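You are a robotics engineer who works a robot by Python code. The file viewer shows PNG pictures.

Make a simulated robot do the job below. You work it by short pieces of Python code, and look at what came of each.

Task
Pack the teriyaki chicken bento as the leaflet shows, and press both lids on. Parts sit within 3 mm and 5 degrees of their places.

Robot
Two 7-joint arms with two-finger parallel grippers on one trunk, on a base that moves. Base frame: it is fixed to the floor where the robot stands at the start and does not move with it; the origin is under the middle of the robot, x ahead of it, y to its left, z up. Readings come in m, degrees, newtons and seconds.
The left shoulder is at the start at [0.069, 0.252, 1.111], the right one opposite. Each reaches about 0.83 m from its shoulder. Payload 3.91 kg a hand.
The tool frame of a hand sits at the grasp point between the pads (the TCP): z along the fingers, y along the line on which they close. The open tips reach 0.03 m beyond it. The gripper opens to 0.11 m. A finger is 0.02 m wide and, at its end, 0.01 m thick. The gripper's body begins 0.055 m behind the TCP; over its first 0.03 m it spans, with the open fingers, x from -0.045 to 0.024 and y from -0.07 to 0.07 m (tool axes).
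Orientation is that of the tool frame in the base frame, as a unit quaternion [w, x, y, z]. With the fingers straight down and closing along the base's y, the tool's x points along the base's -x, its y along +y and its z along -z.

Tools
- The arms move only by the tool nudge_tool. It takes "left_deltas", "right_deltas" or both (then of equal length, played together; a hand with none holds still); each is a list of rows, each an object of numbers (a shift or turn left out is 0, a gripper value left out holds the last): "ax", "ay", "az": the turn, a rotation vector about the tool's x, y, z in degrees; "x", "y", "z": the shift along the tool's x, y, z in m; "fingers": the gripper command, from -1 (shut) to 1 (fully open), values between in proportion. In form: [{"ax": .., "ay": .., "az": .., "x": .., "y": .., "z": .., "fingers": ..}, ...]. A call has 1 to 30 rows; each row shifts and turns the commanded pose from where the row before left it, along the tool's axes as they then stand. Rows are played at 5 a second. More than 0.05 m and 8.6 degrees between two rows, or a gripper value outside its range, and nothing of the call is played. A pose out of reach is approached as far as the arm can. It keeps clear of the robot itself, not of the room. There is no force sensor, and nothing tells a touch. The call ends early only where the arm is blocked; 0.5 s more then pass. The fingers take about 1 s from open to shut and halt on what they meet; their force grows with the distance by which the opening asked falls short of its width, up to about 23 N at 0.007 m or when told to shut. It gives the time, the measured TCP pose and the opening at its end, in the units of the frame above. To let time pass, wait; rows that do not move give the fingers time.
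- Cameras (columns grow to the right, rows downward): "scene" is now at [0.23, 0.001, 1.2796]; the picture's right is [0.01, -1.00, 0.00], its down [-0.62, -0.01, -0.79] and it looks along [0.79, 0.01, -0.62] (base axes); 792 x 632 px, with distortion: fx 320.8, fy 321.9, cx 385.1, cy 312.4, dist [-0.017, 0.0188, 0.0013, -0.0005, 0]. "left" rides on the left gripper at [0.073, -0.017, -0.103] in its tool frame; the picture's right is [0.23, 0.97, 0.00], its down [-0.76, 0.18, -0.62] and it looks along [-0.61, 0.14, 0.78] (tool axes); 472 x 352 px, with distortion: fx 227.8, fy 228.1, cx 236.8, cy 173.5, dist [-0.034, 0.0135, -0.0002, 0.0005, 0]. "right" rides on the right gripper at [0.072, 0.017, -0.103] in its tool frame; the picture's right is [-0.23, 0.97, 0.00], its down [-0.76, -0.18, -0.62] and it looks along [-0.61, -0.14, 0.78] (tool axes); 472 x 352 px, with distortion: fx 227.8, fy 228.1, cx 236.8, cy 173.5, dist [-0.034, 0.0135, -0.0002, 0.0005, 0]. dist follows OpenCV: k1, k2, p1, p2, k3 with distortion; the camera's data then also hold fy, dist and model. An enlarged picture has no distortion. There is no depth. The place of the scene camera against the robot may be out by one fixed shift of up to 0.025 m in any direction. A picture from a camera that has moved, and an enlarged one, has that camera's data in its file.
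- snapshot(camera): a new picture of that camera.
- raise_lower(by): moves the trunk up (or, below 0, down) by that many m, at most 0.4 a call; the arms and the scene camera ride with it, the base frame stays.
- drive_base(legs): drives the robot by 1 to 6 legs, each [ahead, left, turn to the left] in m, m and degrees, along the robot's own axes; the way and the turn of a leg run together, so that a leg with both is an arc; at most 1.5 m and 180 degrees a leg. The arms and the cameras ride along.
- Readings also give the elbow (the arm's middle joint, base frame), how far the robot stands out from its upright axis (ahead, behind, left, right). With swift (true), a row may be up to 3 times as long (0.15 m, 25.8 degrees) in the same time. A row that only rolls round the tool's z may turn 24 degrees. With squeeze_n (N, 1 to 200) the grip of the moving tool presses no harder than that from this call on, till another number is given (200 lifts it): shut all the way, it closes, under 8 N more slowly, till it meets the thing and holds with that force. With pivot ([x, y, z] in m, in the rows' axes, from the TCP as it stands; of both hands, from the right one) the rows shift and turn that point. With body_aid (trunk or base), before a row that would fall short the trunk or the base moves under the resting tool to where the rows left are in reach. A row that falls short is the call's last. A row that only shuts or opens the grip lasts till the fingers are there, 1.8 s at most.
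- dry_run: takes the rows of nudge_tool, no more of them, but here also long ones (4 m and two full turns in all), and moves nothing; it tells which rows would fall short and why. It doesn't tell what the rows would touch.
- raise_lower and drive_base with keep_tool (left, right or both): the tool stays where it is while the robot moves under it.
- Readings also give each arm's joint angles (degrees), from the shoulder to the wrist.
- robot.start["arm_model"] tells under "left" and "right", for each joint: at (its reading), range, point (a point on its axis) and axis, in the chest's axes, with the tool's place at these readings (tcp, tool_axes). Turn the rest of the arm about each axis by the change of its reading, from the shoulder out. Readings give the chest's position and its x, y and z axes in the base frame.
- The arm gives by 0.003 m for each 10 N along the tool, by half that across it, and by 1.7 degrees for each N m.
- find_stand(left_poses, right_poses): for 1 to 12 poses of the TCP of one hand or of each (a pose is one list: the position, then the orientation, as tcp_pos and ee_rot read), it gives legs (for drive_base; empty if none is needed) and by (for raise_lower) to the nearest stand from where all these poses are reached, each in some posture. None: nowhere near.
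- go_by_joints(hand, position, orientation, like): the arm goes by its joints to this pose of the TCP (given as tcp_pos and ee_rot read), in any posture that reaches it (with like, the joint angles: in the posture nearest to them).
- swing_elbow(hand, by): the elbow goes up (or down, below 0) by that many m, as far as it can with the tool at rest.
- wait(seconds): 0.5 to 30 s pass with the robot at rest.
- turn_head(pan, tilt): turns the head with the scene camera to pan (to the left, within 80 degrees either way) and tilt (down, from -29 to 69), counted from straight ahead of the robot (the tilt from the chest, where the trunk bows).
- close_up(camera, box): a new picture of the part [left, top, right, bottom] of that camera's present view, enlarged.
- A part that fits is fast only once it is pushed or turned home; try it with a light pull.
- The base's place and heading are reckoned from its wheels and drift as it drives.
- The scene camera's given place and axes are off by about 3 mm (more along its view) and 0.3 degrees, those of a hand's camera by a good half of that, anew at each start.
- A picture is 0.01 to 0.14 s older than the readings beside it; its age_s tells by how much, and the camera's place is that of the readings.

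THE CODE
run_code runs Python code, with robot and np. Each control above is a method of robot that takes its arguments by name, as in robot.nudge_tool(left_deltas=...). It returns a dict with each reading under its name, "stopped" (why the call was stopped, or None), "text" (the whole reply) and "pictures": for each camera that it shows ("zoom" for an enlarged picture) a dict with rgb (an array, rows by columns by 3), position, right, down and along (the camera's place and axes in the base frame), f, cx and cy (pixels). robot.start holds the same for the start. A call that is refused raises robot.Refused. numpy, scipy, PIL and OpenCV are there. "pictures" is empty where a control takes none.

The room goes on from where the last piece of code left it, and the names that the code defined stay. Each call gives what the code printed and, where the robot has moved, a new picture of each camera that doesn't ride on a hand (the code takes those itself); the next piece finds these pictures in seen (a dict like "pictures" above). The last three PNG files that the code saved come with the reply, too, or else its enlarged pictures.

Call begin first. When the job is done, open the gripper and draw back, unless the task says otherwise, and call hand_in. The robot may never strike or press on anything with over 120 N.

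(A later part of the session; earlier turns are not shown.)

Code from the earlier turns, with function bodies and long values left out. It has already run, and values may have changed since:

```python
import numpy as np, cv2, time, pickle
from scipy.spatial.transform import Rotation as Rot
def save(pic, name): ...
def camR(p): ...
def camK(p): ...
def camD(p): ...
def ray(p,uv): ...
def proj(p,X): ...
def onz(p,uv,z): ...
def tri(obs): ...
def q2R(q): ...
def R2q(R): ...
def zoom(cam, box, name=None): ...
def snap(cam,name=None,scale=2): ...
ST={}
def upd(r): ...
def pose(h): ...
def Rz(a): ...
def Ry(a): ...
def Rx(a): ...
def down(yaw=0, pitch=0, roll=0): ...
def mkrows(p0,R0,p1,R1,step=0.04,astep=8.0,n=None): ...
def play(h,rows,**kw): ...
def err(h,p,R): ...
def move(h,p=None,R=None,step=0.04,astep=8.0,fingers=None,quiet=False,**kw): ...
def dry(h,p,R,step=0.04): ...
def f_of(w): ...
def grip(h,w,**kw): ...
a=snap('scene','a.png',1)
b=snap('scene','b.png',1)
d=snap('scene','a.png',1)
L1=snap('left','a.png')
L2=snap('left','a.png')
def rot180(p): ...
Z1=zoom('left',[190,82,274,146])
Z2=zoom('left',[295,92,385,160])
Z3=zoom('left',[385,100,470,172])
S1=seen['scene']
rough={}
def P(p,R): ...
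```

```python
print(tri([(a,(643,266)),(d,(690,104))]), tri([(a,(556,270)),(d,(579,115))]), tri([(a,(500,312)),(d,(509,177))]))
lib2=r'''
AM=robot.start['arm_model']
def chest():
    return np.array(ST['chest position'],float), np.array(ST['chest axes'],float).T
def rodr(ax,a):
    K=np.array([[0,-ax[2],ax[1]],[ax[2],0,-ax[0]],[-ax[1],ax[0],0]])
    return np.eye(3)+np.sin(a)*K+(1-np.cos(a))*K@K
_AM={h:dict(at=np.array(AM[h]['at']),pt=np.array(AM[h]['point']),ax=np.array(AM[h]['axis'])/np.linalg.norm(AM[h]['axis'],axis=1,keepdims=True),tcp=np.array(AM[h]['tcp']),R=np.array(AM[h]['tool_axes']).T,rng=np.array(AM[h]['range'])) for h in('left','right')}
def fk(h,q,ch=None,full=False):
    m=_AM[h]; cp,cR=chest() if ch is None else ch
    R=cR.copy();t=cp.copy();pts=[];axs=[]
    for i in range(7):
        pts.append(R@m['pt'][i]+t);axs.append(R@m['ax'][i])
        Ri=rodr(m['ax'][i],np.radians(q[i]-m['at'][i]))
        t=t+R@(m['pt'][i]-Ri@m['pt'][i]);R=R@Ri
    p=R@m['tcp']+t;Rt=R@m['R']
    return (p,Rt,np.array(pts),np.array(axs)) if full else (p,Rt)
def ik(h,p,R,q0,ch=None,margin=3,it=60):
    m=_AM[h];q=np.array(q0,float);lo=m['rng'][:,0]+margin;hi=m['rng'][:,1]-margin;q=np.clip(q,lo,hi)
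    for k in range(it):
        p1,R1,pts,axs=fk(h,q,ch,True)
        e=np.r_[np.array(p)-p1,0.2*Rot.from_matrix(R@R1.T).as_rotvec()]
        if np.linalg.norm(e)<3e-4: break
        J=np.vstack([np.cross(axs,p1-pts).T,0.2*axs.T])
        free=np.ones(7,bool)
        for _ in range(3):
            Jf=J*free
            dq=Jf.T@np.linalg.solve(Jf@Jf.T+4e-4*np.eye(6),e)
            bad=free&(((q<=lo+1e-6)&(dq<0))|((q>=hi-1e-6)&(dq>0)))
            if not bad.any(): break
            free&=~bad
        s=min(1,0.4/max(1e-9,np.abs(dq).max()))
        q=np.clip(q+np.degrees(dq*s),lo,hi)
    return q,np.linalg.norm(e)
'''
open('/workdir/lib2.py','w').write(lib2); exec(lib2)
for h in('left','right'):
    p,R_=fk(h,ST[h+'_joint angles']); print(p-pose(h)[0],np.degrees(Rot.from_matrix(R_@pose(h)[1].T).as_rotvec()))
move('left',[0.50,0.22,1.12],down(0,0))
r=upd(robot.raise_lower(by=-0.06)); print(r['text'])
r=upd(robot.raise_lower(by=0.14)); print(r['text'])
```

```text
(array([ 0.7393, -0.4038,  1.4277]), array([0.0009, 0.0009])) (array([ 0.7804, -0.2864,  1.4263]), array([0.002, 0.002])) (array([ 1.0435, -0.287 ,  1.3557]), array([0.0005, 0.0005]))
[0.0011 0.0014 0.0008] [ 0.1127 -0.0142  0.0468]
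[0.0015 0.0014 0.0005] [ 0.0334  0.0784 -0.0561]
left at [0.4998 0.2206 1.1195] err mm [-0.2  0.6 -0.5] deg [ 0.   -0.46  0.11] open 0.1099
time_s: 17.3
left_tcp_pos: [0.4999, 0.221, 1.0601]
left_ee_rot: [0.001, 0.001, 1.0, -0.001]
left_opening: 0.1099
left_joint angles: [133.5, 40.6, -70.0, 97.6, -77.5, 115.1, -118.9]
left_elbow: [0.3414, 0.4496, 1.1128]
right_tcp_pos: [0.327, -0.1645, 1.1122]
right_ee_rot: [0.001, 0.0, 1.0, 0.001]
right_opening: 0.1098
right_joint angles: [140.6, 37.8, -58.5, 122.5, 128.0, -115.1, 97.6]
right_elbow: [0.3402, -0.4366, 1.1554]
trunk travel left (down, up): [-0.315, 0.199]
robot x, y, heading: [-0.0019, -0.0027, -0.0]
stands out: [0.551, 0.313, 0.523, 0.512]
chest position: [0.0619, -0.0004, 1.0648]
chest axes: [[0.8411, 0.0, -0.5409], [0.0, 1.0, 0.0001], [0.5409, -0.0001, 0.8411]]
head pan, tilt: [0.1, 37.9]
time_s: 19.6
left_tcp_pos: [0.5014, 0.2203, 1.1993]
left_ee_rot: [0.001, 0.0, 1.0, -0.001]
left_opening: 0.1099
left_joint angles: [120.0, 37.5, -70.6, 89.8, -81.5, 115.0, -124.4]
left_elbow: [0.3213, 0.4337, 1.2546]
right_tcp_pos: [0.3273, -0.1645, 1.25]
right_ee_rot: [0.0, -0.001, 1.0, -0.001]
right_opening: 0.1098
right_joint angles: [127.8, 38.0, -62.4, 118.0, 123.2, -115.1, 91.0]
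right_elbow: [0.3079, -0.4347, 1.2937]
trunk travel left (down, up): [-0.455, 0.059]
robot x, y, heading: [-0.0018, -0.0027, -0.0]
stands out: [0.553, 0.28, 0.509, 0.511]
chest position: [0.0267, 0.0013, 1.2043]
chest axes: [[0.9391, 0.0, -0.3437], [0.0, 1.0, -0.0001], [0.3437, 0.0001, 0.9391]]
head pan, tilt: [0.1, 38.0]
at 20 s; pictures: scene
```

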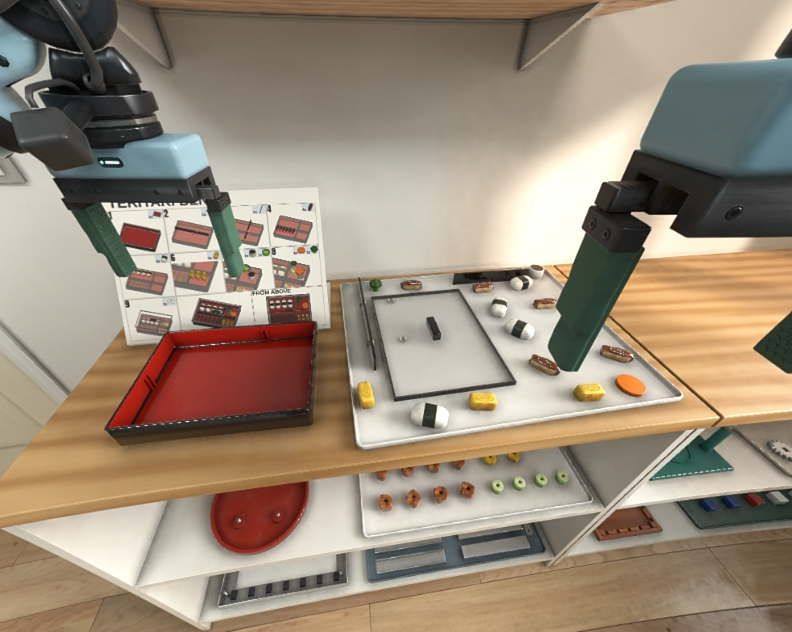

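```python
S2=seen['scene']
print(onz(S2,[(0,514),(719,416),(100,316),(545,266)],0.90))
r=upd(robot.turn_head(pan=0,tilt=62)); print(r['stopped'],ST['head pan, tilt'])
e_=snap('scene'); print(e_['position'])
R1=snap('right','a.png')
```

```text
[[ 0.3668  0.5035  0.9   ]
 [ 0.5114 -0.5637  0.9   ]
 [ 0.7795  0.674   0.9   ]
 [ 1.0155 -0.4707  0.9   ]]
None [0.1, 56.7]
[0.1654 0.0001 1.3408]
at 21 s; pictures: scene, a.png
```

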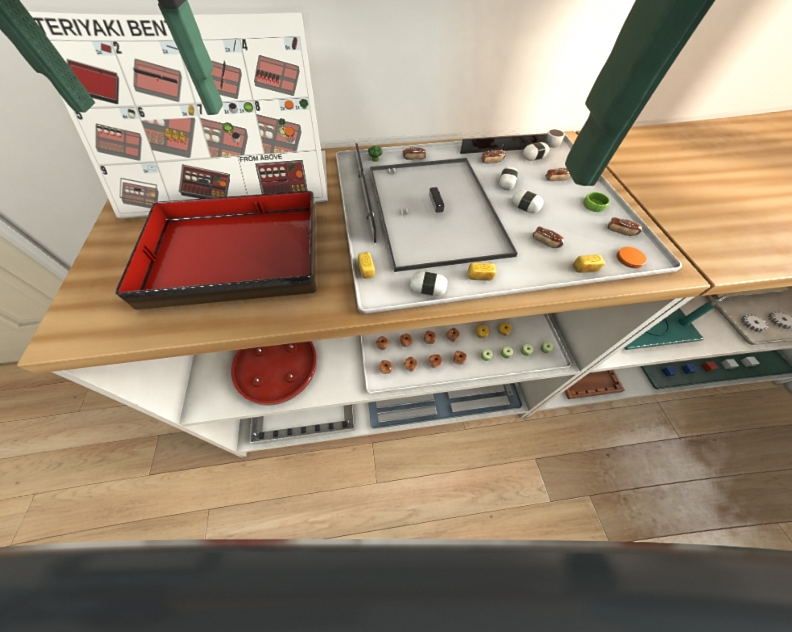

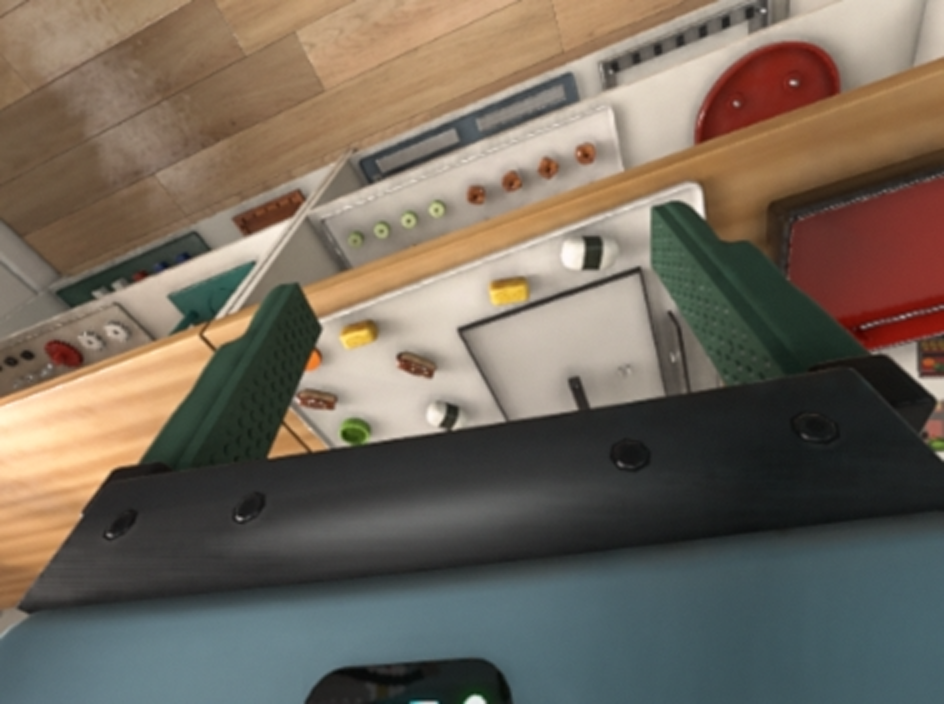

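```python
r=upd(robot.turn_head(pan=0,tilt=42))
move('right',[0.43,-0.22,1.15],down(0)); print(ST['right_joint angles'])
for s in (1,-1):
    print(s,ik('right',[0.43,-0.22,1.15],down(20*s),ST['right_joint angles'],margin=0))
```

```text
right at [ 0.4295 -0.2178  1.149 ] err mm [-0.5  2.2 -1. ] deg [0.   0.11 0.  ] open 0.1098
[123.7, 47.8, -83.7, 110.9, 105.7, -102.3, 65.3]
1 (array([ 122.5208,   47.8974,  -82.1293,  111.1385,  105.0695, -103.087 ,   45.6042]), np.float64(1.6024709100393578e-05))
-1 (array([ 124.9702,   48.0797,  -85.2108,  111.1296,  106.0527, -101.3819,   85.1036]), np.float64(1.6259207888743334e-05))
at 23 s; pictures: scene
```

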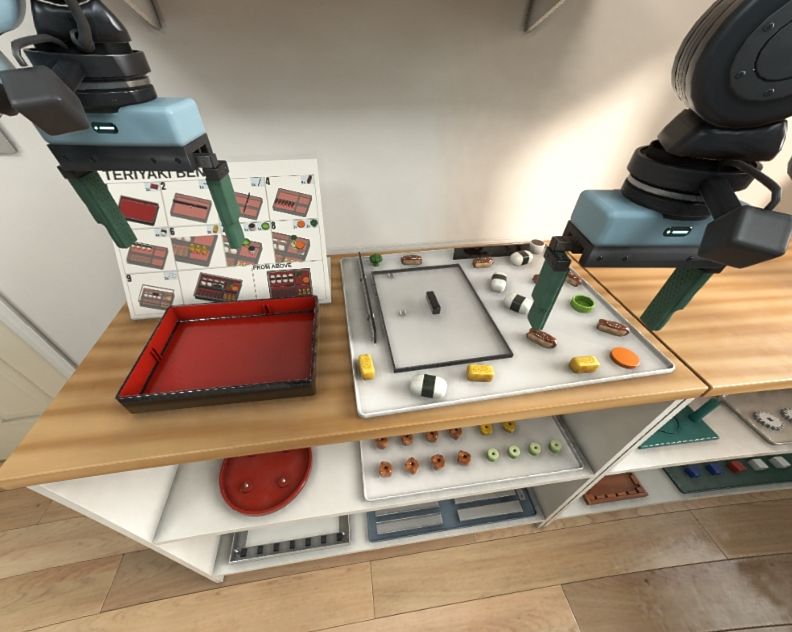

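```python
move('right',[0.43,-0.22,1.15],down(85)); Ra=snap('right','b.png')
move('right',[0.43,-0.22,1.15],down(170)); print(ST['right_joint angles'])
Rb=snap('right','a.png')
```

```text
right at [ 0.4308 -0.2216  1.1534] err mm [ 0.8 -1.6  3.4] deg [-0.07  0.25 -0.03] open 0.1098
right at [ 0.4292 -0.2216  1.1497] err mm [-0.8 -1.6 -0.3] deg [ 0.23 -0.02  0.13] open 0.1098
[121.2, 47.9, -78.6, 111.4, 104.7, -105.1, -103.9]
at 29 s; pictures: scene, b.png, a.png
```

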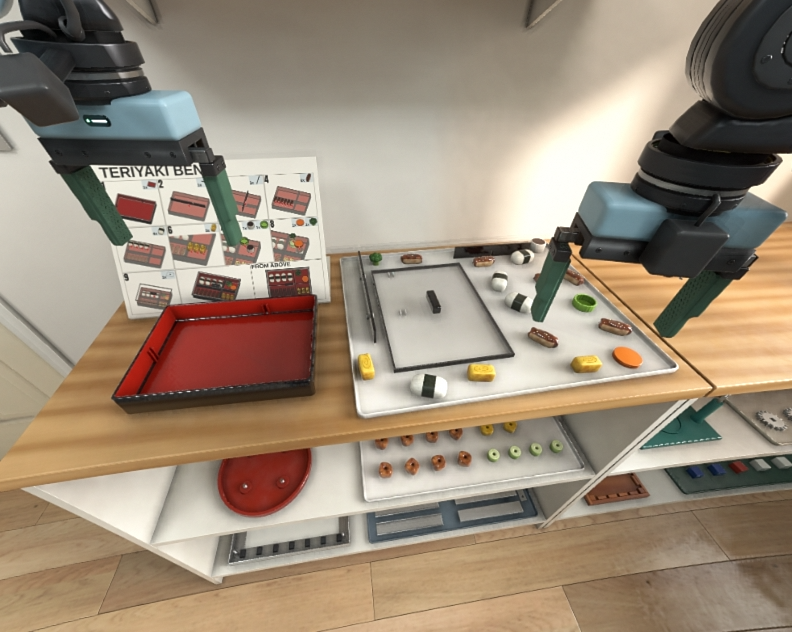

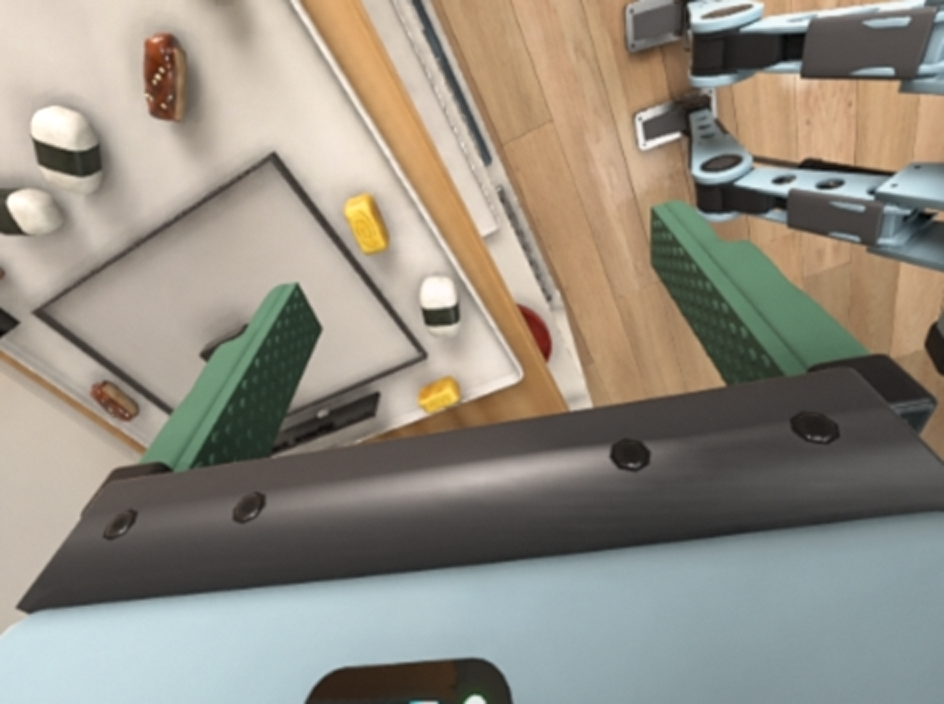

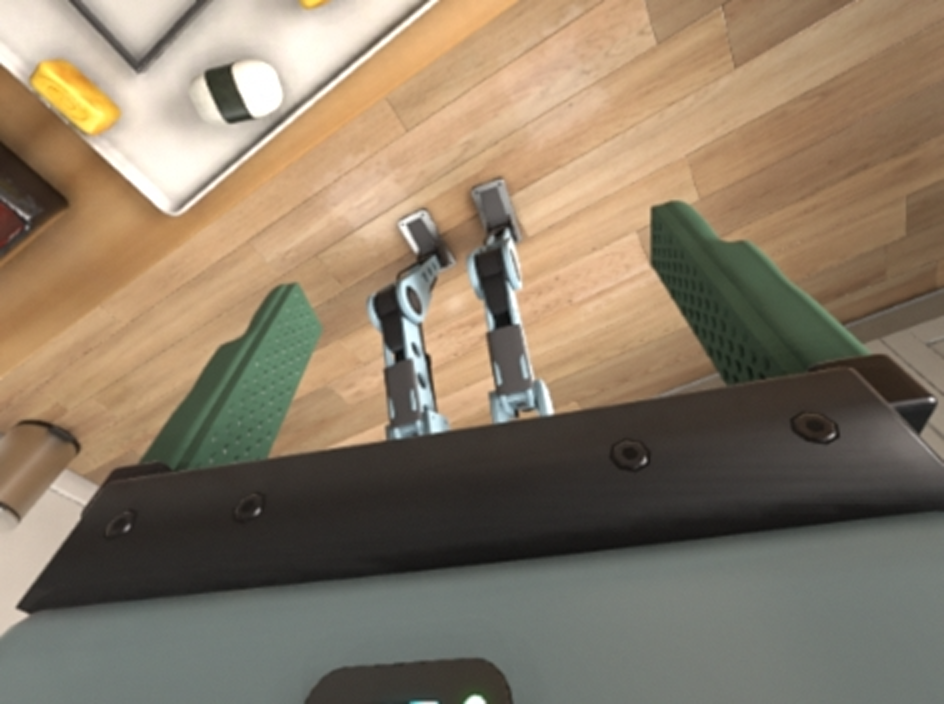

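```python
print(onz(Rb,[(244,90),(206,107),(257,120)],0.01))
print('knee L',tri([(Ra,(347,92)),(Rb,(193,147))]))
print('knee R',tri([(Ra,(347,24)),(Rb,(246,126))]))
print('cab',onz(seen['scene'],[(218,580),(543,527)],0.0))
print({k:ST[k] for k in ('chest position','chest axes','stands out','robot x, y, heading')})
```

```text
[[ 0.1053 -0.1201  0.01  ]
 [ 0.1006  0.1145  0.01  ]
 [-0.0874 -0.125   0.01  ]]
knee L (array([0.1104, 0.1062, 0.4425]), array([0.0115, 0.0115]))
knee R (array([ 0.1017, -0.1179,  0.4268]), array([0., 0.]))
cab [[ 0.3842  0.5521  0.    ]
 [ 0.5319 -0.5781  0.    ]]
{'chest position': [0.0262, -0.0002, 1.2048], 'chest axes': [[0.94, 0.0, -0.3411], [0.0, 1.0, 0.0], [0.3411, 0.0, 0.94]], 'stands out': [0.552, 0.28, 0.509, 0.549], 'robot x, y, heading': [-0.0019, -0.0027, -0.0]}
at 29 s; pictures: none, as the robot has not moved
```

```python
print(dry('right',[0.43,-0.22,1.10],down(170,40)))
move('right',[0.43,-0.22,1.10],down(170,40)); print(ST['right_joint angles'])
Rc=snap('right','a.png')
move('right',[0.30,-0.36,1.08],down(135,40)); print(ST['right_joint angles'])
Rd=snap('right','b.png')
```

```text
every row is in reach
right at [ 0.4281 -0.2199  1.0993] err mm [-1.9  0.1 -0.7] deg [-0.12 -0.21 -0.34] open 0.1098
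[118.5, 39.9, -94.9, 86.7, 131.5, -111.5, -116.1]
right at [ 0.3014 -0.3611  1.0811] err mm [ 1.4 -1.1  1.1] deg [-0.14 -0.25  0.24] open 0.1098
[119.4, 83.9, -94.5, 115.0, 132.3, -101.8, -98.3]
at 32 s; pictures: scene, a.png, b.png
```

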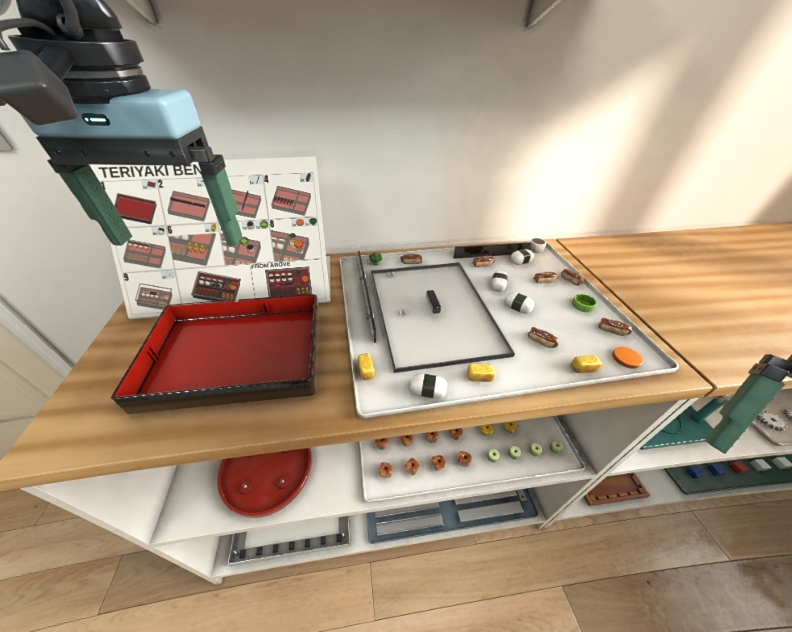

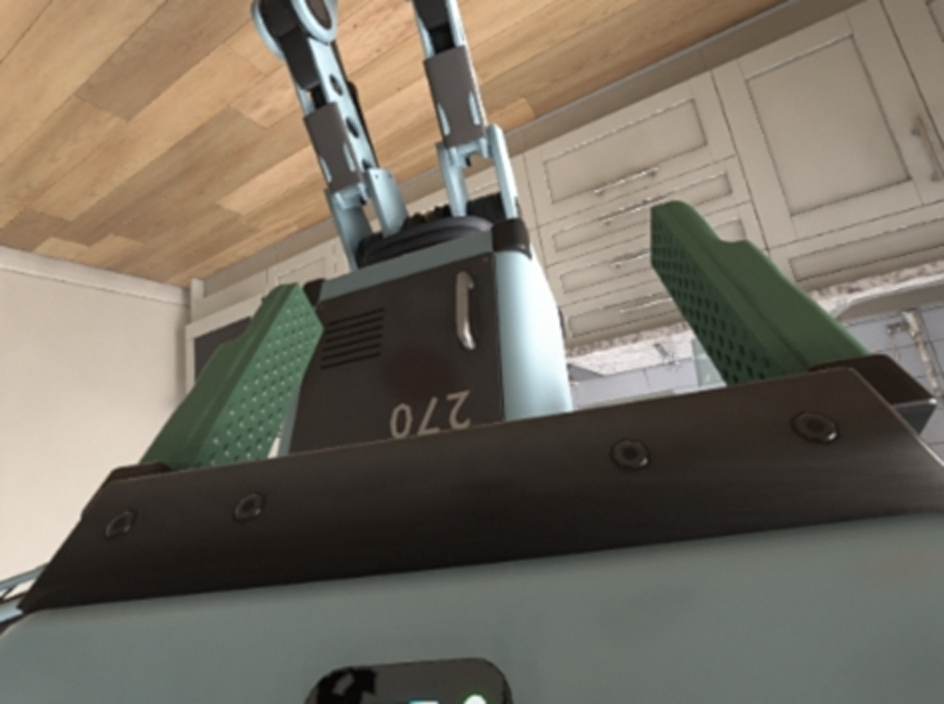

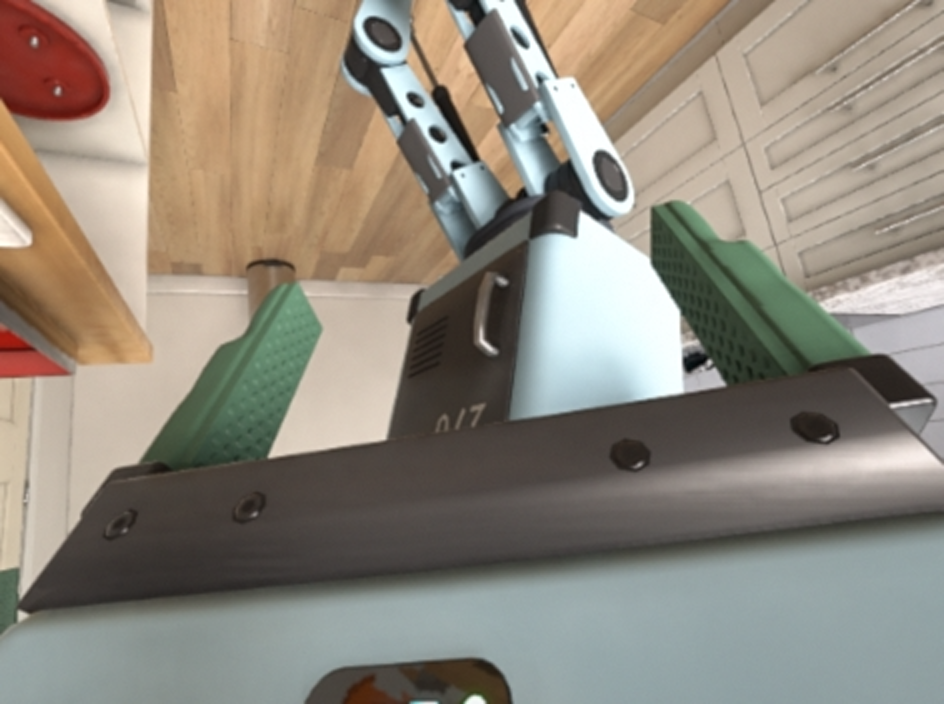

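```python
h2=lambda u:(u[0]/2-0.25,u[1]/2-0.25)
for n,u,v in [('corner',(493,250),(530,238)),('handle top',(470,345),(494,351)),('handle bot',(466,278),(500,282)),('2',(468,395),(485,404)),('cornerL',(320,290),(415,303)),('hip',(494,127),(570,79))]:
    print(n,tri([(Rc,h2(u)),(Rd,h2(v))]))
def chest_at(bx,by,hd,cz=1.2048):
    # chest pose for a stand
    x=np.interp(cz,[1.0648,1.1207,1.2048,1.26],[0.0619,0.0516,0.0265,0.0]); pit=np.interp(cz,[1.0648,1.1207,1.2048,1.26],[32.7,28.96,20.0,10])
    return np.array([bx,by,0])+Rz(hd)@np.array([x,0,cz]), Rz(hd)@Ry(pit)
print(chest(),chest_at(0,0,0))
tg={'sauce':(0.956,-0.417),'r4':(0.9,-0.36),'ch4':(0.81,-0.446),'ch6':(0.65,-0.46),'olid':(0.57,-0.45),'sd':(0.92,-0.28),'broc':(0.883,0.024),'ld':(0.75,0.04),'r1':(0.5,-0.07),'e2':(0.53,-0.17),'bFL':(0.63,0.40),'bNL':(0.52,0.39),'bNR':(0.54,0.14),'bFR':(0.65,0.16)}
q0={'right':[120,45,-80,100,105,-100,0],'left':[120,45,-80,100,-105,100,0]}
def reach(h,ch,xy,z=0.94):
    best=None
    for yaw in (0,90,180,-90):
        q,e=ik(h,[xy[0],xy[1],z],down(yaw),q0[h],ch)
        if best is None or e<best[1]: best=(q,e)
        if e<1e-3: break
    return best
for st in [(0.22,0.10,8),(0.22,0.05,25),(0.21,0.0,40),(0.20,-0.03,55),(0.22,-0.15,8)]:
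    for cz in (1.12,1.2):
        ch=chest_at(*st,cz)
        print(st,cz)
        for h in('right','left'):
            print('  ',h,' '.join(f"{n}:{'ok%d'%reach(h,ch,xy)[0][3] if reach(h,ch,xy)[1]<1e-3 else '--'}" for n,xy in tg.items()))
```

```text
corner (array([ 0.0303, -0.1285,  0.8977]), array([0.0001, 0.0001]))
handle top (array([ 0.0815, -0.0975,  1.0208]), array([0.001, 0.001]))
handle bot (array([ 0.0573, -0.0966,  0.9376]), array([0.0026, 0.0026]))
2 (array([ 0.1004, -0.0935,  1.0757]), array([0.0023, 0.0023]))
cornerL (array([0.04  , 0.1256, 0.8854]), array([0.0005, 0.0005]))
hip (array([-0.1084, -0.1306,  0.6243]), array([0.0019, 0.0019]))
(array([ 0.0271, -0.0003,  1.2028]), array([[ 0.9394, -0.0002,  0.3427],
       [ 0.0002,  1.    , -0.0001],
       [-0.3427,  0.0001,  0.9394]])) (array([0.0265, 0.    , 1.2048]), array([[ 0.9397,  0.    ,  0.342 ],
       [ 0.    ,  1.    ,  0.    ],
       [-0.342 ,  0.    ,  0.9397]]))
(0.22, 0.1, 8) 1.12
   right sauce:-- r4:ok43 ch4:ok63 ch6:ok100 olid:ok114 sd:ok46 broc:ok60 ld:ok98 r1:-- e2:-- bFL:-- bNL:-- bNR:ok123 bFR:ok103
   left sauce:-- r4:-- ch4:-- ch6:-- olid:-- sd:-- broc:-- ld:ok57 r1:-- e2:-- bFL:ok118 bNL:-- bNR:ok122 bFR:ok103
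(0.22, 0.1, 8) 1.2
   right sauce:-- r4:ok22 ch4:ok55 ch6:ok95 olid:ok110 sd:ok26 broc:ok48 ld:ok91 r1:-- e2:-- bFL:-- bNL:-- bNR:ok119 bFR:ok97
   left sauce:-- r4:-- ch4:-- ch6:-- olid:-- sd:-- broc:-- ld:ok47 r1:-- e2:-- bFL:ok112 bNL:ok135 bNR:ok117 bFR:ok97
(0.22, 0.05, 25) 1.12
   right sauce:ok36 r4:ok72 ch4:ok84 ch6:ok112 olid:ok124 sd:ok74 broc:ok81 ld:ok112 r1:-- e2:-- bFL:ok52 bNL:ok71 bNR:ok129 bFR:ok112
   left sauce:-- r4:-- ch4:-- ch6:-- olid:-- sd:-- broc:-- ld:-- r1:-- e2:-- bFL:ok98 bNL:ok124 bNR:ok113 bFR:ok89
(0.22, 0.05, 25) 1.2
   right sauce:-- r4:ok65 ch4:ok79 ch6:ok109 olid:ok122 sd:ok66 broc:ok73 ld:ok105 r1:-- e2:-- bFL:ok41 bNL:ok64 bNR:ok124 bFR:ok106
   left sauce:-- r4:-- ch4:-- ch6:-- olid:-- sd:-- broc:-- ld:-- r1:-- e2:-- bFL:ok91 bNL:ok118 bNR:ok109 bFR:ok83
(0.21, 0.0, 40) 1.12
   right sauce:ok55 r4:ok82 ch4:ok92 ch6:-- olid:-- sd:ok85 broc:ok91 ld:ok119 r1:-- e2:-- bFL:ok59 bNL:ok74 bNR:ok132 bFR:ok117
   left sauce:-- r4:-- ch4:-- ch6:-- olid:-- sd:-- broc:-- ld:-- r1:-- e2:-- bFL:ok71 bNL:ok102 bNR:ok101 bFR:ok71
(0.21, 0.0, 40) 1.2
   right sauce:ok49 r4:ok78 ch4:ok89 ch6:ok116 olid:ok127 sd:ok80 broc:ok84 ld:ok113 r1:-- e2:-- bFL:ok48 bNL:ok66 bNR:ok127 bFR:ok111
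   left sauce:-- r4:-- ch4:-- ch6:-- olid:-- sd:-- broc:-- ld:-- r1:-- e2:-- bFL:ok62 bNL:ok96 bNR:ok97 bFR:ok64
(0.2, -0.03, 55) 1.12
   right sauce:ok56 r4:ok84 ch4:ok91 ch6:-- olid:ok123 sd:ok88 broc:ok99 ld:ok126 r1:-- e2:-- bFL:ok73 bNL:ok84 bNR:ok140 bFR:ok125
   left sauce:-- r4:-- ch4:-- ch6:-- olid:-- sd:-- broc:-- ld:-- r1:-- e2:-- bFL:-- bNL:ok78 bNR:ok86 bFR:--
(0.2, -0.03, 55) 1.2
   right sauce:ok54 r4:ok82 ch4:ok90 ch6:ok115 olid:ok125 sd:ok85 broc:ok93 ld:ok121 r1:-- e2:-- bFL:ok64 bNL:ok77 bNR:ok134 bFR:ok120
   left sauce:-- r4:-- ch4:-- ch6:-- olid:-- sd:-- broc:-- ld:-- r1:-- e2:-- bFL:-- bNL:ok70 bNR:ok81 bFR:--
(0.22, -0.15, 8) 1.12
   right sauce:ok30 r4:ok62 ch4:ok91 ch6:ok128 olid:-- sd:ok49 broc:-- ld:ok49 r1:ok121 e2:ok134 bFL:-- bNL:-- bNR:-- bFR:--
   left sauce:-- r4:-- ch4:-- ch6:-- olid:-- sd:-- broc:ok28 ld:ok88 r1:ok134 e2:ok115 bFL:ok95 bNL:ok116 bNR:ok137 bFR:ok113
(0.22, -0.15, 8) 1.2
   right sauce:-- r4:ok51 ch4:ok84 ch6:ok122 olid:ok138 sd:ok31 broc:-- ld:ok36 r1:ok117 e2:ok130 bFL:-- bNL:-- bNR:-- bFR:--
   left sauce:-- r4:-- ch4:-- ch6:-- olid:-- sd:-- broc:-- ld:ok80 r1:ok129 e2:ok111 bFL:ok88 bNL:ok111 bNR:ok131 bFR:ok107
at 32 s; pictures: none, as the robot has not moved
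```

```python
move('right',[0.40,-0.28,1.09],down(120,0)); move('right',[0.40,-0.28,1.09],down(0,0))
move('left',[0.42,0.28,1.09],down(0,0))
print(ST['right_joint angles'],ST['left_joint angles'],ST['left_elbow'],ST['right_elbow'])
r=upd(robot.drive_base(legs=[[0.10,0.12,0],[0,0,20]])); print(r['text'])
```

```text
right at [ 0.4009 -0.2783  1.0898] err mm [ 0.9  1.7 -0.2] deg [ 0.1  -0.06 -0.  ] open 0.1098
right at [ 0.3996 -0.28    1.0881] err mm [-0.4  0.  -1.9] deg [0.   0.23 0.11] open 0.1098
left at [0.4197 0.2797 1.0904] err mm [-0.3 -0.3  0.4] deg [0.11 0.11 0.  ] open 0.1099
[133.5, 61.2, -102.6, 121.4, 104.0, -91.2, 59.1] [117.5, 59.3, -83.7, 117.3, -80.7, 99.7, -121.0] [0.2414, 0.5237, 1.2243] [0.22, -0.5275, 1.2654]
time_s: 40.8
left_tcp_pos: [0.3991, 0.5258, 1.0914]
left_ee_rot: [-0.001, -0.172, 0.985, 0.001]
left_opening: 0.1099
left_joint angles: [117.4, 59.3, -83.7, 117.3, -80.7, 99.6, -121.0]
left_elbow: [0.1462, 0.6916, 1.2251]
right_tcp_pos: [0.5702, -0.0081, 1.0889]
right_ee_rot: [-0.002, -0.172, 0.985, -0.001]
right_opening: 0.1098
right_joint angles: [133.5, 61.1, -102.7, 121.4, 104.0, -91.3, 59.1]
right_elbow: [0.484, -0.3021, 1.2652]
trunk travel left (down, up): [-0.454, 0.06]
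robot x, y, heading: [0.0986, 0.1187, 19.9]
stands out: [0.471, 0.28, 0.592, 0.599]
chest position: [0.1232, 0.1286, 1.2033]
chest axes: [[0.8845, 0.3178, -0.3415], [-0.3383, 0.941, -0.0005], [0.3212, 0.116, 0.9399]]
head pan, tilt: [0.1, 42.0]
at 41 s; pictures: scene
```

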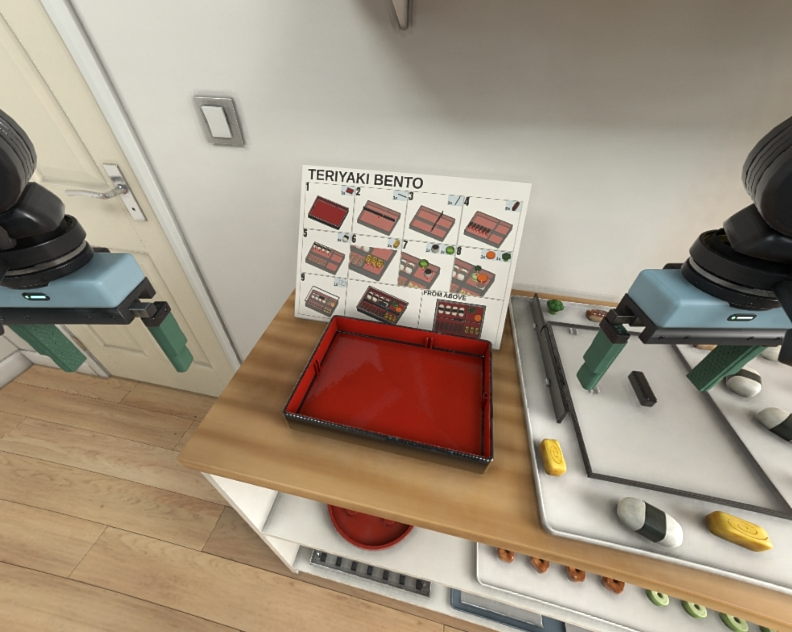

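```python
def goto(x,y,hd,**kw):
    bx,by,bh=ST['robot x, y, heading']
    d=Rz(-bh)@np.array([x-bx,y-by,0]); legs=[]
    if np.hypot(d[0],d[1])>0.003: legs.append([float(d[0]),float(d[1]),0.])
    if abs(hd-bh)>0.5: legs.append([0.,0.,float(hd-bh)])
    r=upd(robot.drive_base(legs=legs,**kw)); print('base',ST['robot x, y, heading'],r['stopped']); return r
goto(0.19,0.12,20)
r=upd(robot.turn_head(pan=0,tilt=42)); upd(robot.wait(seconds=0.5))
S3=snap('scene')
```

```text
base [0.1395, 0.1206, 19.7] stopped in leg 1: the robot was blocked (the scanner: something stands in the base's way); the commanded pose is now the measured one
at 46 s; pictures: scene
```

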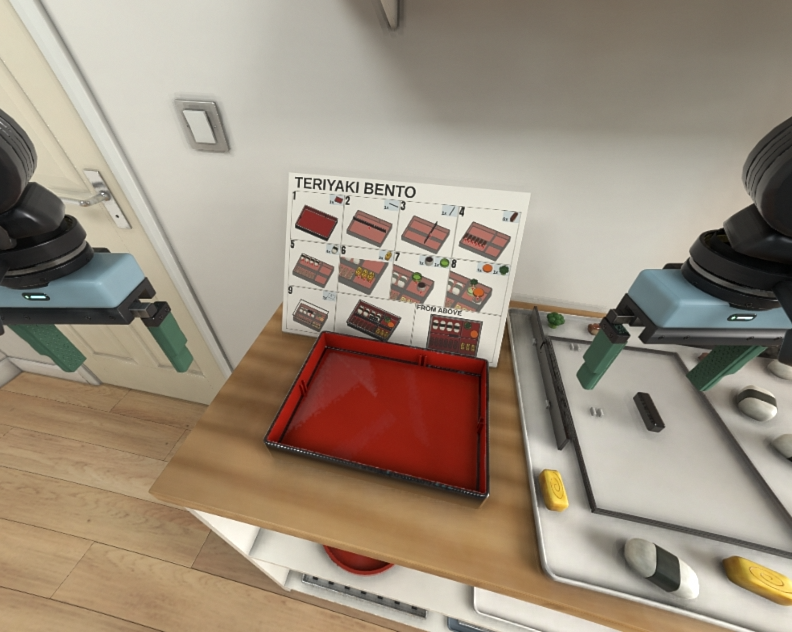

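```python
def edge_x(y): return 0.3668+(0.5035-y)*0.1355
for by,hd in [(0.12,20),(0.05,40),(-0.03,55),(-0.1,55),(-0.05,70),(-0.15,70),(-0.25,55)]:
    st=(edge_x(by)-0.29,by,hd)
    for cz in (1.12,1.2):
        ch=chest_at(*st,cz)
        print(np.round(st,3),cz)
        for h in('right','left'):
            out=[]
            for n,xy in tg.items():
                q,e=reach(h,ch,xy); 
                if e<1e-3: out.append(f"{n}:{q[3]:.0f}")
            print('  ',h,' '.join(out))
```

```text
[ 0.129  0.12  20.   ] 1.12
   right ch4:27 ch6:82 olid:99 broc:45 ld:92 bFL:50 bNL:77 bNR:125 bFR:102
   left bFL:82 bNL:111 bNR:90 bFR:60
[ 0.129  0.12  20.   ] 1.2
   right ch6:78 olid:96 broc:23 ld:84 e2:138 bFL:37 bNL:70 bNR:119 bFR:96
   left bFL:74 bNL:105 bNR:85 bFR:50
[ 0.138  0.05  40.   ] 1.12
   right r4:50 ch4:64 ch6:97 olid:111 sd:55 broc:75 ld:109 bFL:66 bNL:84 bNR:135 bFR:115
   left bFL:47 bNL:88 bNR:79
[ 0.138  0.05  40.   ] 1.2
   right r4:42 ch4:61 ch6:96 olid:110 sd:47 broc:67 ld:103 bFL:55 bNL:77 bNR:129 bFR:109
   left bFL:30 bNL:81 bNR:74
[ 0.149 -0.03  55.   ] 1.12
   right sauce:28 r4:70 ch4:80 ch6:108 olid:119 sd:73 broc:86 ld:116 bFL:66 bNL:82 bNR:136 bFR:119
   left bNL:62
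[ 0.149 -0.03  55.   ] 1.2
   right sauce:18 r4:67 ch4:79 ch6:108 olid:120 sd:70 broc:80 ld:111 bFL:56 bNL:74 bNR:130 bFR:113
   left bNL:51
[ 0.159 -0.1   55.   ] 1.12
   right sauce:54 r4:81 ch4:94 sd:82 broc:82 ld:111 bFL:34 bNL:58 bNR:124 bFR:108
   left bNL:52 bNR:73
[ 0.159 -0.1   55.   ] 1.2
   right sauce:50 r4:78 ch4:93 ch6:121 olid:134 sd:77 broc:74 ld:105 bNL:46 bNR:118 bFR:101
   left bNL:37 bNR:67
[ 0.152 -0.05  70.   ] 1.12
   right r4:67 ch4:74 ch6:100 olid:111 sd:73 broc:94 ld:124 bFL:83 bNL:96 bFR:129
   left 
[ 0.152 -0.05  70.   ] 1.2
   right sauce:14 r4:67 ch4:76 ch6:103 olid:114 sd:72 broc:90 ld:119 bFL:75 bNL:89 bNR:140 bFR:123
   left 
[ 0.165 -0.15  70.   ] 1.12
   right sauce:60 r4:86 ch4:96 ch6:121 olid:132 sd:87 broc:89 ld:117 bFL:49 bNL:66 bNR:129 bFR:114
   left 
[ 0.165 -0.15  70.   ] 1.2
   right sauce:59 r4:85 ch4:97 ch6:123 olid:134 sd:85 broc:84 ld:112 bFL:32 bNL:55 bNR:123 bFR:108
   left 
[ 0.179 -0.25  55.   ] 1.12
   right sauce:77 r4:95 ch4:114 sd:89 broc:60 ld:89 r1:140 bNR:91 bFR:74
   left r1:92 bNR:69
[ 0.179 -0.25  55.   ] 1.2
   right sauce:73 r4:91 ch4:111 sd:84 broc:49 ld:81 r1:134 bNR:84 bFR:65
   left r1:87 bNR:61
at 46 s; pictures: none, as the robot has not moved
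```

```python
LT=[]
for x0 in (278,400):
    for y0 in (168,265):
        LT.append(zoom('scene',[x0,y0,x0+134,y0+107]))
print([ (p['f'],p['rgb'].shape) for p in LT])
save(LT[0],'a.png'); save(LT[2],'b.png'); save(LT[3],'c.png')
LC=[tri([(S3,u),(S2,v)]) for u,v in [((529.5,193),(318,187.5)),((498,366),(330,328)),((282,331),(128,345))]]
for c_ in LC: print(c_)
```

```text
[(1888.3, (632, 792, 3)), (1894.0, (632, 792, 3)), (1883.8, (632, 792, 3)), (1887.1, (632, 792, 3))]
(array([0.8565, 0.1374, 1.1712]), array([0.0003, 0.0003]))
(array([0.7094, 0.1176, 0.9253]), array([0.0022, 0.0022]))
(array([0.6589, 0.5193, 0.9228]), array([0.0016, 0.0016]))
at 46 s; pictures: a.png, b.png, c.png
```

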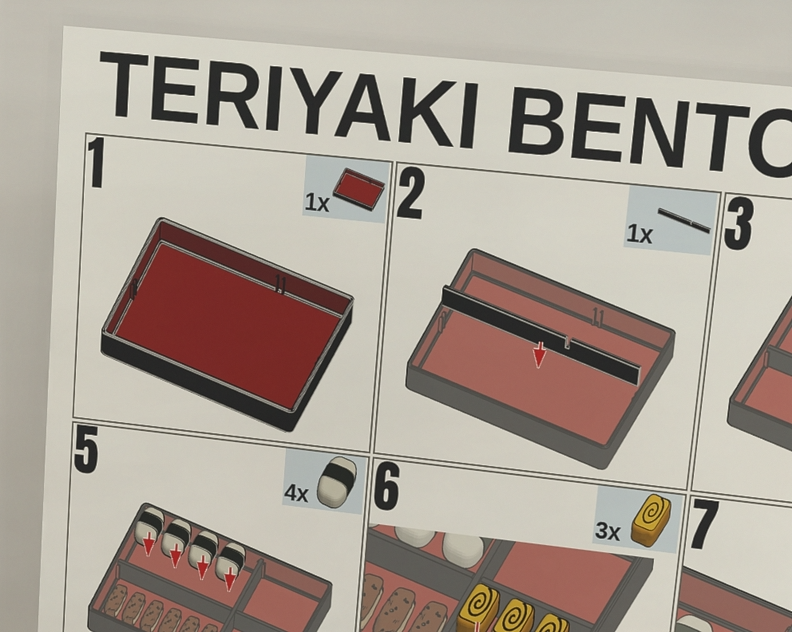

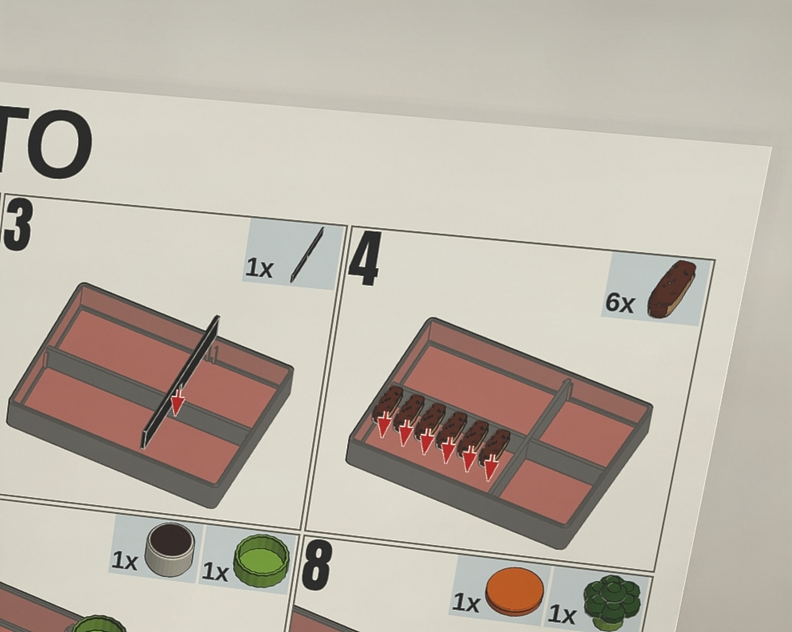

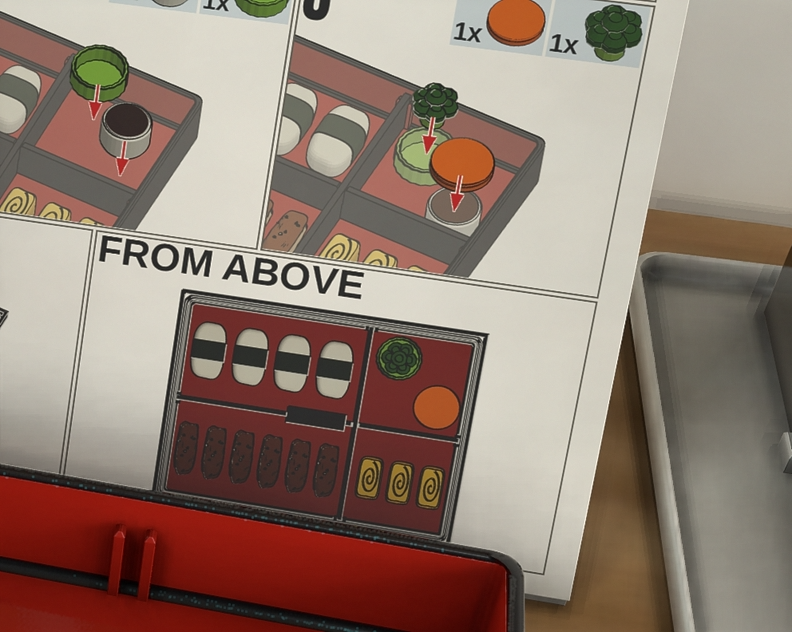

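```python
def mount(p,h):
    tp,tR=pose(h); return tR.T@(p['position']-tp), tR.T@camR(p)
MT={}
for h in('left','right'):
    p=snap(h); MT[h]=mount(p,h); print(h,MT[h])
LO=np.array([0.675,0.53,0.905]); LU=np.array([0.728,0.123,0.905])-LO; LU/=np.linalg.norm(LU)
LV=np.array([0.147,0.02,0.246]); LV-=LU*(LU@LV); LV/=np.linalg.norm(LV); LN=np.cross(LU,LV); print(LN)
def handpts(h,p,R):
    pts=[(x,y,0.03) for x in(-.01,.01) for y in(-.068,.068)]+[(x,y,z) for x in(-.045,.03) for y in(-.085,.085) for z in(-.055,-.11)]
    c=MT[h][0]; pts+=[tuple(c+np.array(d)) for d in[(.03,0,0),(0,.03,0),(0,-.03,0),(0,0,.03),(0,0,-.04)]]
    pts+=[(x,y,-.19) for x,y in[(.06,0),(-.06,0),(0,.06),(0,-.06)]]+[(0,0,-.25)]
    return p+np.array(pts)@R.T
def safe(h,p,R):
    X=handpts(h,p,R); w=p-0.19*R[:,2]
    return X[:,2].min()>0.985 and ((X-LO)@LN).min()>0.06 and w[2]<1.31
def lookat(h,T,az,el,dist,roll,uv=(236,100)):
    d=np.array([np.cos(np.radians(el))*np.cos(np.radians(az)),np.cos(np.radians(el))*np.sin(np.radians(az)),-np.sin(np.radians(el))])
    r=np.cross([0,0,1],d);r/=np.linalg.norm(r); dn=np.cross(d,r)
    C=np.stack([r,dn,d],1)@Rz(roll)
    v=np.array([(uv[0]-236.8)/227.8,(uv[1]-173.5)/228,1]);v/=np.linalg.norm(v)
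    C=C@Rot.align_vectors([[0,0,1]],[v])[0].as_matrix()
    R=C@MT[h][1].T; p=T-d*dist-R@MT[h][0]
    return p,R
T=LO+LU*0.21+LV*0.13; print(T)
cands={}
for h in('right','left'):
    cands[h]=[]
    for az in(-30,-10,10,30,50):
      for el in(25,40,55):
        for roll in(-50,0,50):
          for dist in(0.25,0.33):
            p,R=lookat(h,T,az,el,dist,roll)
            if not safe(h,p,R): continue
            q,e=ik(h,p,R,ST[h+'_joint angles'],margin=6)
            if e<1e-3: cands[h].append((az,el,roll,dist,p,R,q))
    print(h,[c[:4] for c in cands[h]])
```

```text
left (array([ 0.0738, -0.0159, -0.1019]), array([[ 0.2287, -0.7636, -0.6038],
       [ 0.9735,  0.1782,  0.1434],
       [-0.0019, -0.6206,  0.7841]]))
right (array([ 0.0722,  0.0177, -0.1034]), array([[-0.2274, -0.762 , -0.6063],
       [ 0.9738, -0.1781, -0.1415],
       [-0.0001, -0.6226,  0.7826]]))
[-0.8492 -0.1106  0.5164]
[0.7687 0.3304 1.0163]
right [(-30, 25, 50, 0.25), (-30, 40, 50, 0.25), (-10, 25, 0, 0.25), (-10, 25, 0, 0.33), (-10, 25, 50, 0.25), (-10, 25, 50, 0.33), (-10, 40, 0, 0.25), (-10, 40, 50, 0.25), (10, 25, -50, 0.25), (10, 25, -50, 0.33), (10, 25, 0, 0.25), (10, 25, 0, 0.33), (10, 25, 50, 0.25), (10, 25, 50, 0.33), (10, 40, -50, 0.25), (10, 40, 0, 0.25), (10, 40, 50, 0.25), (10, 55, 50, 0.25), (30, 25, -50, 0.25), (30, 25, -50, 0.33), (30, 25, 0, 0.25), (30, 25, 0, 0.33), (30, 25, 50, 0.33), (30, 40, -50, 0.25), (30, 40, 50, 0.25), (30, 55, 50, 0.25), (50, 25, -50, 0.25), (50, 25, -50, 0.33), (50, 25, 0, 0.33), (50, 25, 50, 0.33), (50, 40, -50, 0.25)]
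left [(-30, 25, -50, 0.33), (-30, 25, 50, 0.25), (-30, 25, 50, 0.33), (-10, 25, -50, 0.25), (-10, 25, -50, 0.33), (-10, 25, 0, 0.25), (-10, 25, 0, 0.33), (-10, 25, 50, 0.25), (-10, 25, 50, 0.33), (-10, 40, -50, 0.25), (-10, 40, 0, 0.25), (-10, 55, -50, 0.25), (10, 25, -50, 0.25), (10, 25, -50, 0.33), (10, 25, 0, 0.25), (10, 25, 0, 0.33), (10, 25, 50, 0.25), (10, 25, 50, 0.33), (10, 40, -50, 0.25), (10, 40, 0, 0.25), (10, 40, 50, 0.25), (10, 55, -50, 0.25), (30, 25, -50, 0.25), (30, 25, -50, 0.33), (30, 25, 0, 0.25), (30, 25, 0, 0.33), (30, 25, 50, 0.25), (30, 25, 50, 0.33), (30, 40, -50, 0.25), (30, 40, 0, 0.25), (30, 40, 50, 0.25), (50, 25, -50, 0.25), (50, 25, -50, 0.33), (50, 25, 0, 0.33), (50, 40, -50, 0.25)]
at 46 s; pictures: none, as the robot has not moved
```

```python
def pathsafe(h,p,R):
    p0,R0=pose(h); rv=Rot.from_matrix(R0.T@R).as_rotvec()
    return all(safe(h,p0+(p-p0)*s,R0@Rot.from_rotvec(rv*s).as_matrix()) for s in np.linspace(0.1,1,10))
CAL=[]
def calview(h,key):
    p,R=lookat(h,T,key[0],key[1],key[3],key[2])
    if not pathsafe(h,p,R): print('unsafe path',key); return
    t=dry(h,p,R)
    if 'every row' not in t: print(key,t[:150]); return
    move(h,p,R,quiet=True); upd(robot.wait(seconds=0.7))
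    pic=snap(h); tp,tR=pose(h)
    z=zoom(h,[110,5,362,193])
    CAL.append(dict(h=h,pic=pic,z=z,tp=tp,tR=tR,q=ST[h+'_joint angles'],ch=chest()))
    m=mount(pic,h); print(key,np.round(err(h,p,R)[0],1),np.round(m[0]*1000,1),np.round(np.degrees(Rot.from_matrix(MT[h][1].T@m[1]).as_rotvec()),2))
print(robot.snapshot(camera='right').keys())
for key in [(30,25,0,0.33),(10,25,-50,0.33),(10,40,-50,0.25),(30,40,-50,0.25),(50,25,-50,0.25),(50,25,0,0.33),(50,25,50,0.33),(30,40,50,0.25),(10,55,50,0.25),(-10,40,50,0.25),(-10,25,50,0.33),(-10,25,0,0.25),(10,40,0,0.25)]:
    calview('right',key)
save(CAL[-1]['z'],'a.png')
```

```text
dict_keys(['stopped', 'text', 'taken', 'pictures'])
(30, 25, 0, 0.33) [0.7 0.2 1.3] [  74.    18.  -102.7] [-0.02  0.04 -0.06]
(10, 25, -50, 0.33) [-0.5 -1.1 -1.8] [  72.    16.5 -102.7] [-0.09  0.17 -0.16]
(10, 40, -50, 0.25) [1.2 0.3 0.3] [  72.4   18.2 -103.5] [0.03 0.09 0.05]
(30, 40, -50, 0.25) [-0.3 -0.6 -0. ] [  71.    17.8 -102. ] [-0.16 -0.04  0.01]
(50, 25, -50, 0.25) [ 0.1  1.8 -0.2] [  72.7   17.1 -103.3] [ 0.02  0.01 -0.04]
(50, 25, 0, 0.33) [ 0.2 -0.7 -0.1] [  72.4   17.7 -103.8] [ 0.06  0.03 -0.07]
(50, 25, 50, 0.33) [-0.6  0.2 -0.7] [  72.2   17.4 -103.9] [-0.14  0.05 -0.02]
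(30, 40, 50, 0.25) [0.  0.5 1.3] [  72.5   15.7 -103.7] [ 0.23  0.03 -0.13]
(10, 55, 50, 0.25) [-0.4 -1.4 -1.1] [  73.4   17.7 -103.7] [-0.14  0.08 -0.1 ]
(-10, 40, 50, 0.25) [0.3 1.  0.6] [  72.6   15.2 -102.6] [-0.01  0.    0.05]
(-10, 25, 50, 0.33) [-0.6 -0.7 -0.8] [  72.2   18.  -102.9] [-0.1   0.03 -0.12]
(-10, 25, 0, 0.25) [-0.   0.1  0.9] [  71.7   17.3 -103.3] [-0.04  0.1   0.04]
(10, 40, 0, 0.25) [ 0.  -1.5  0.8] [  71.5   18.  -101.5] [-0.03 -0.06  0.15]
at 74 s; pictures: scene, a.png
```

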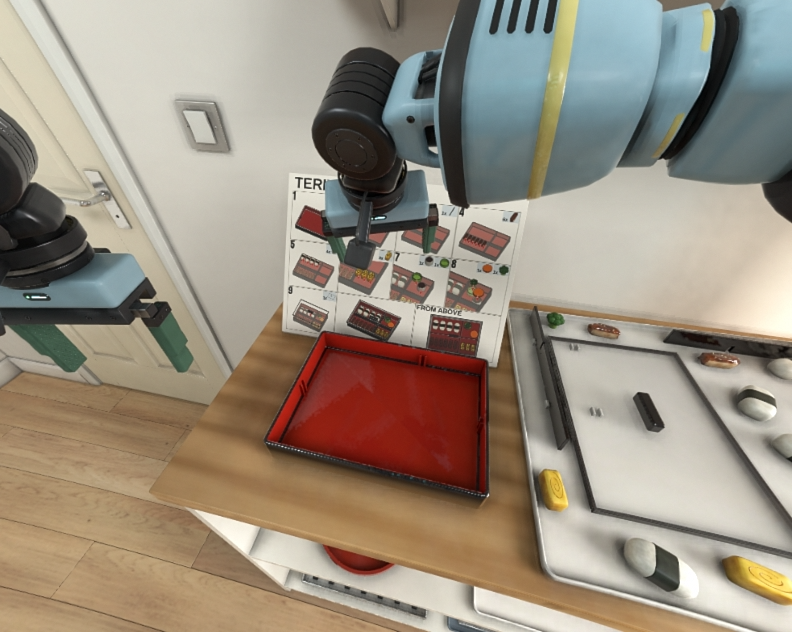

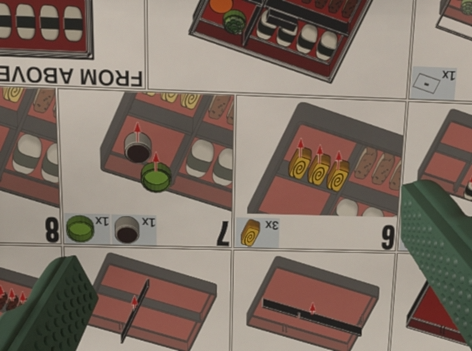

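```python
move('right',[0.52,-0.05,1.10],down(20,0)); print(ST['right_joint angles'])
move('left',[0.48,0.45,1.10],down(10,20))
for key in [(10,25,0,0.33),(-10,25,-50,0.33),(-10,40,-50,0.25),(10,55,-50,0.25),(30,40,-50,0.25),(50,25,-50,0.33),(50,25,0,0.33),(30,40,0,0.25),(30,40,50,0.25),(10,40,50,0.25),(-10,25,50,0.33),(-30,25,50,0.25),(-10,40,0,0.25)]:
    calview('left',key)
save(CAL[-1]['z'],'a.png')
```

```text
right at [ 0.5218 -0.0478  1.0987] err mm [ 1.8  2.2 -1.3] deg [-0.25  0.07  0.15] open 0.1098
[144.7, 72.0, -104.6, 140.8, 110.5, -93.5, 67.6]
left at [0.4798 0.449  1.1011] err mm [-0.2 -1.   1.1] deg [0.03 0.23 0.27] open 0.1099
(10, 25, 0, 0.33) [-1.6  1.   0.5] [  72.7  -17.7 -103.6] [-0.23 -0.29  0.08]
(-10, 25, -50, 0.33) [ 1.4 -0.6  0.6] [  73.9  -17.  -103.7] [-0.18 -0.09  0.13]
(-10, 40, -50, 0.25) [ 0.4 -0.4 -0.9] [  73.1  -16.9 -104. ] [-0.31 -0.13  0.08]
(10, 55, -50, 0.25) [-0.7  0.5 -0.7] [  72.4  -16.2 -103.9] [-0.14 -0.18 -0.02]
(30, 40, -50, 0.25) [0.7 0.5 0.7] [  72.8  -15.9 -103.1] [-0.3  -0.25  0.08]
(50, 25, -50, 0.33) [-0.5 -0.4  0.3] [  73.5  -15.6 -102.6] [-0.19 -0.27  0.03]
(50, 25, 0, 0.33) left hand would fall short: row 7 (row 7: the arm would meet the robot's body; short by 0.002 m and 4.0 degrees; the last pose is in reach with the tr
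(30, 40, 0, 0.25) [ 0.9 -1.5 -0.9] [  74.4  -16.8 -102.6] [-0.33 -0.15  0.09]
(30, 40, 50, 0.25) [-0.3 -0.  -0.2] [  73.8  -16.4 -102.2] [-0.18 -0.05 -0.09]
(10, 40, 50, 0.25) [-0.6  2.   0.7] [  74.   -18.2 -103.8] [-0.28 -0.31  0.04]
(-10, 25, 50, 0.33) [ 0.6  0.6 -1.1] [  72.5  -19.6 -103.5] [-0.12 -0.31  0.06]
(-30, 25, 50, 0.25) [ 0.  -1.4 -1.2] [  73.9  -16.2 -104.1] [-0.18 -0.18  0.07]
(-10, 40, 0, 0.25) [1.  1.7 0.5] [  73.3  -17.2 -103.4] [-0.14 -0.08  0.06]
at 105 s; pictures: scene, a.png
```

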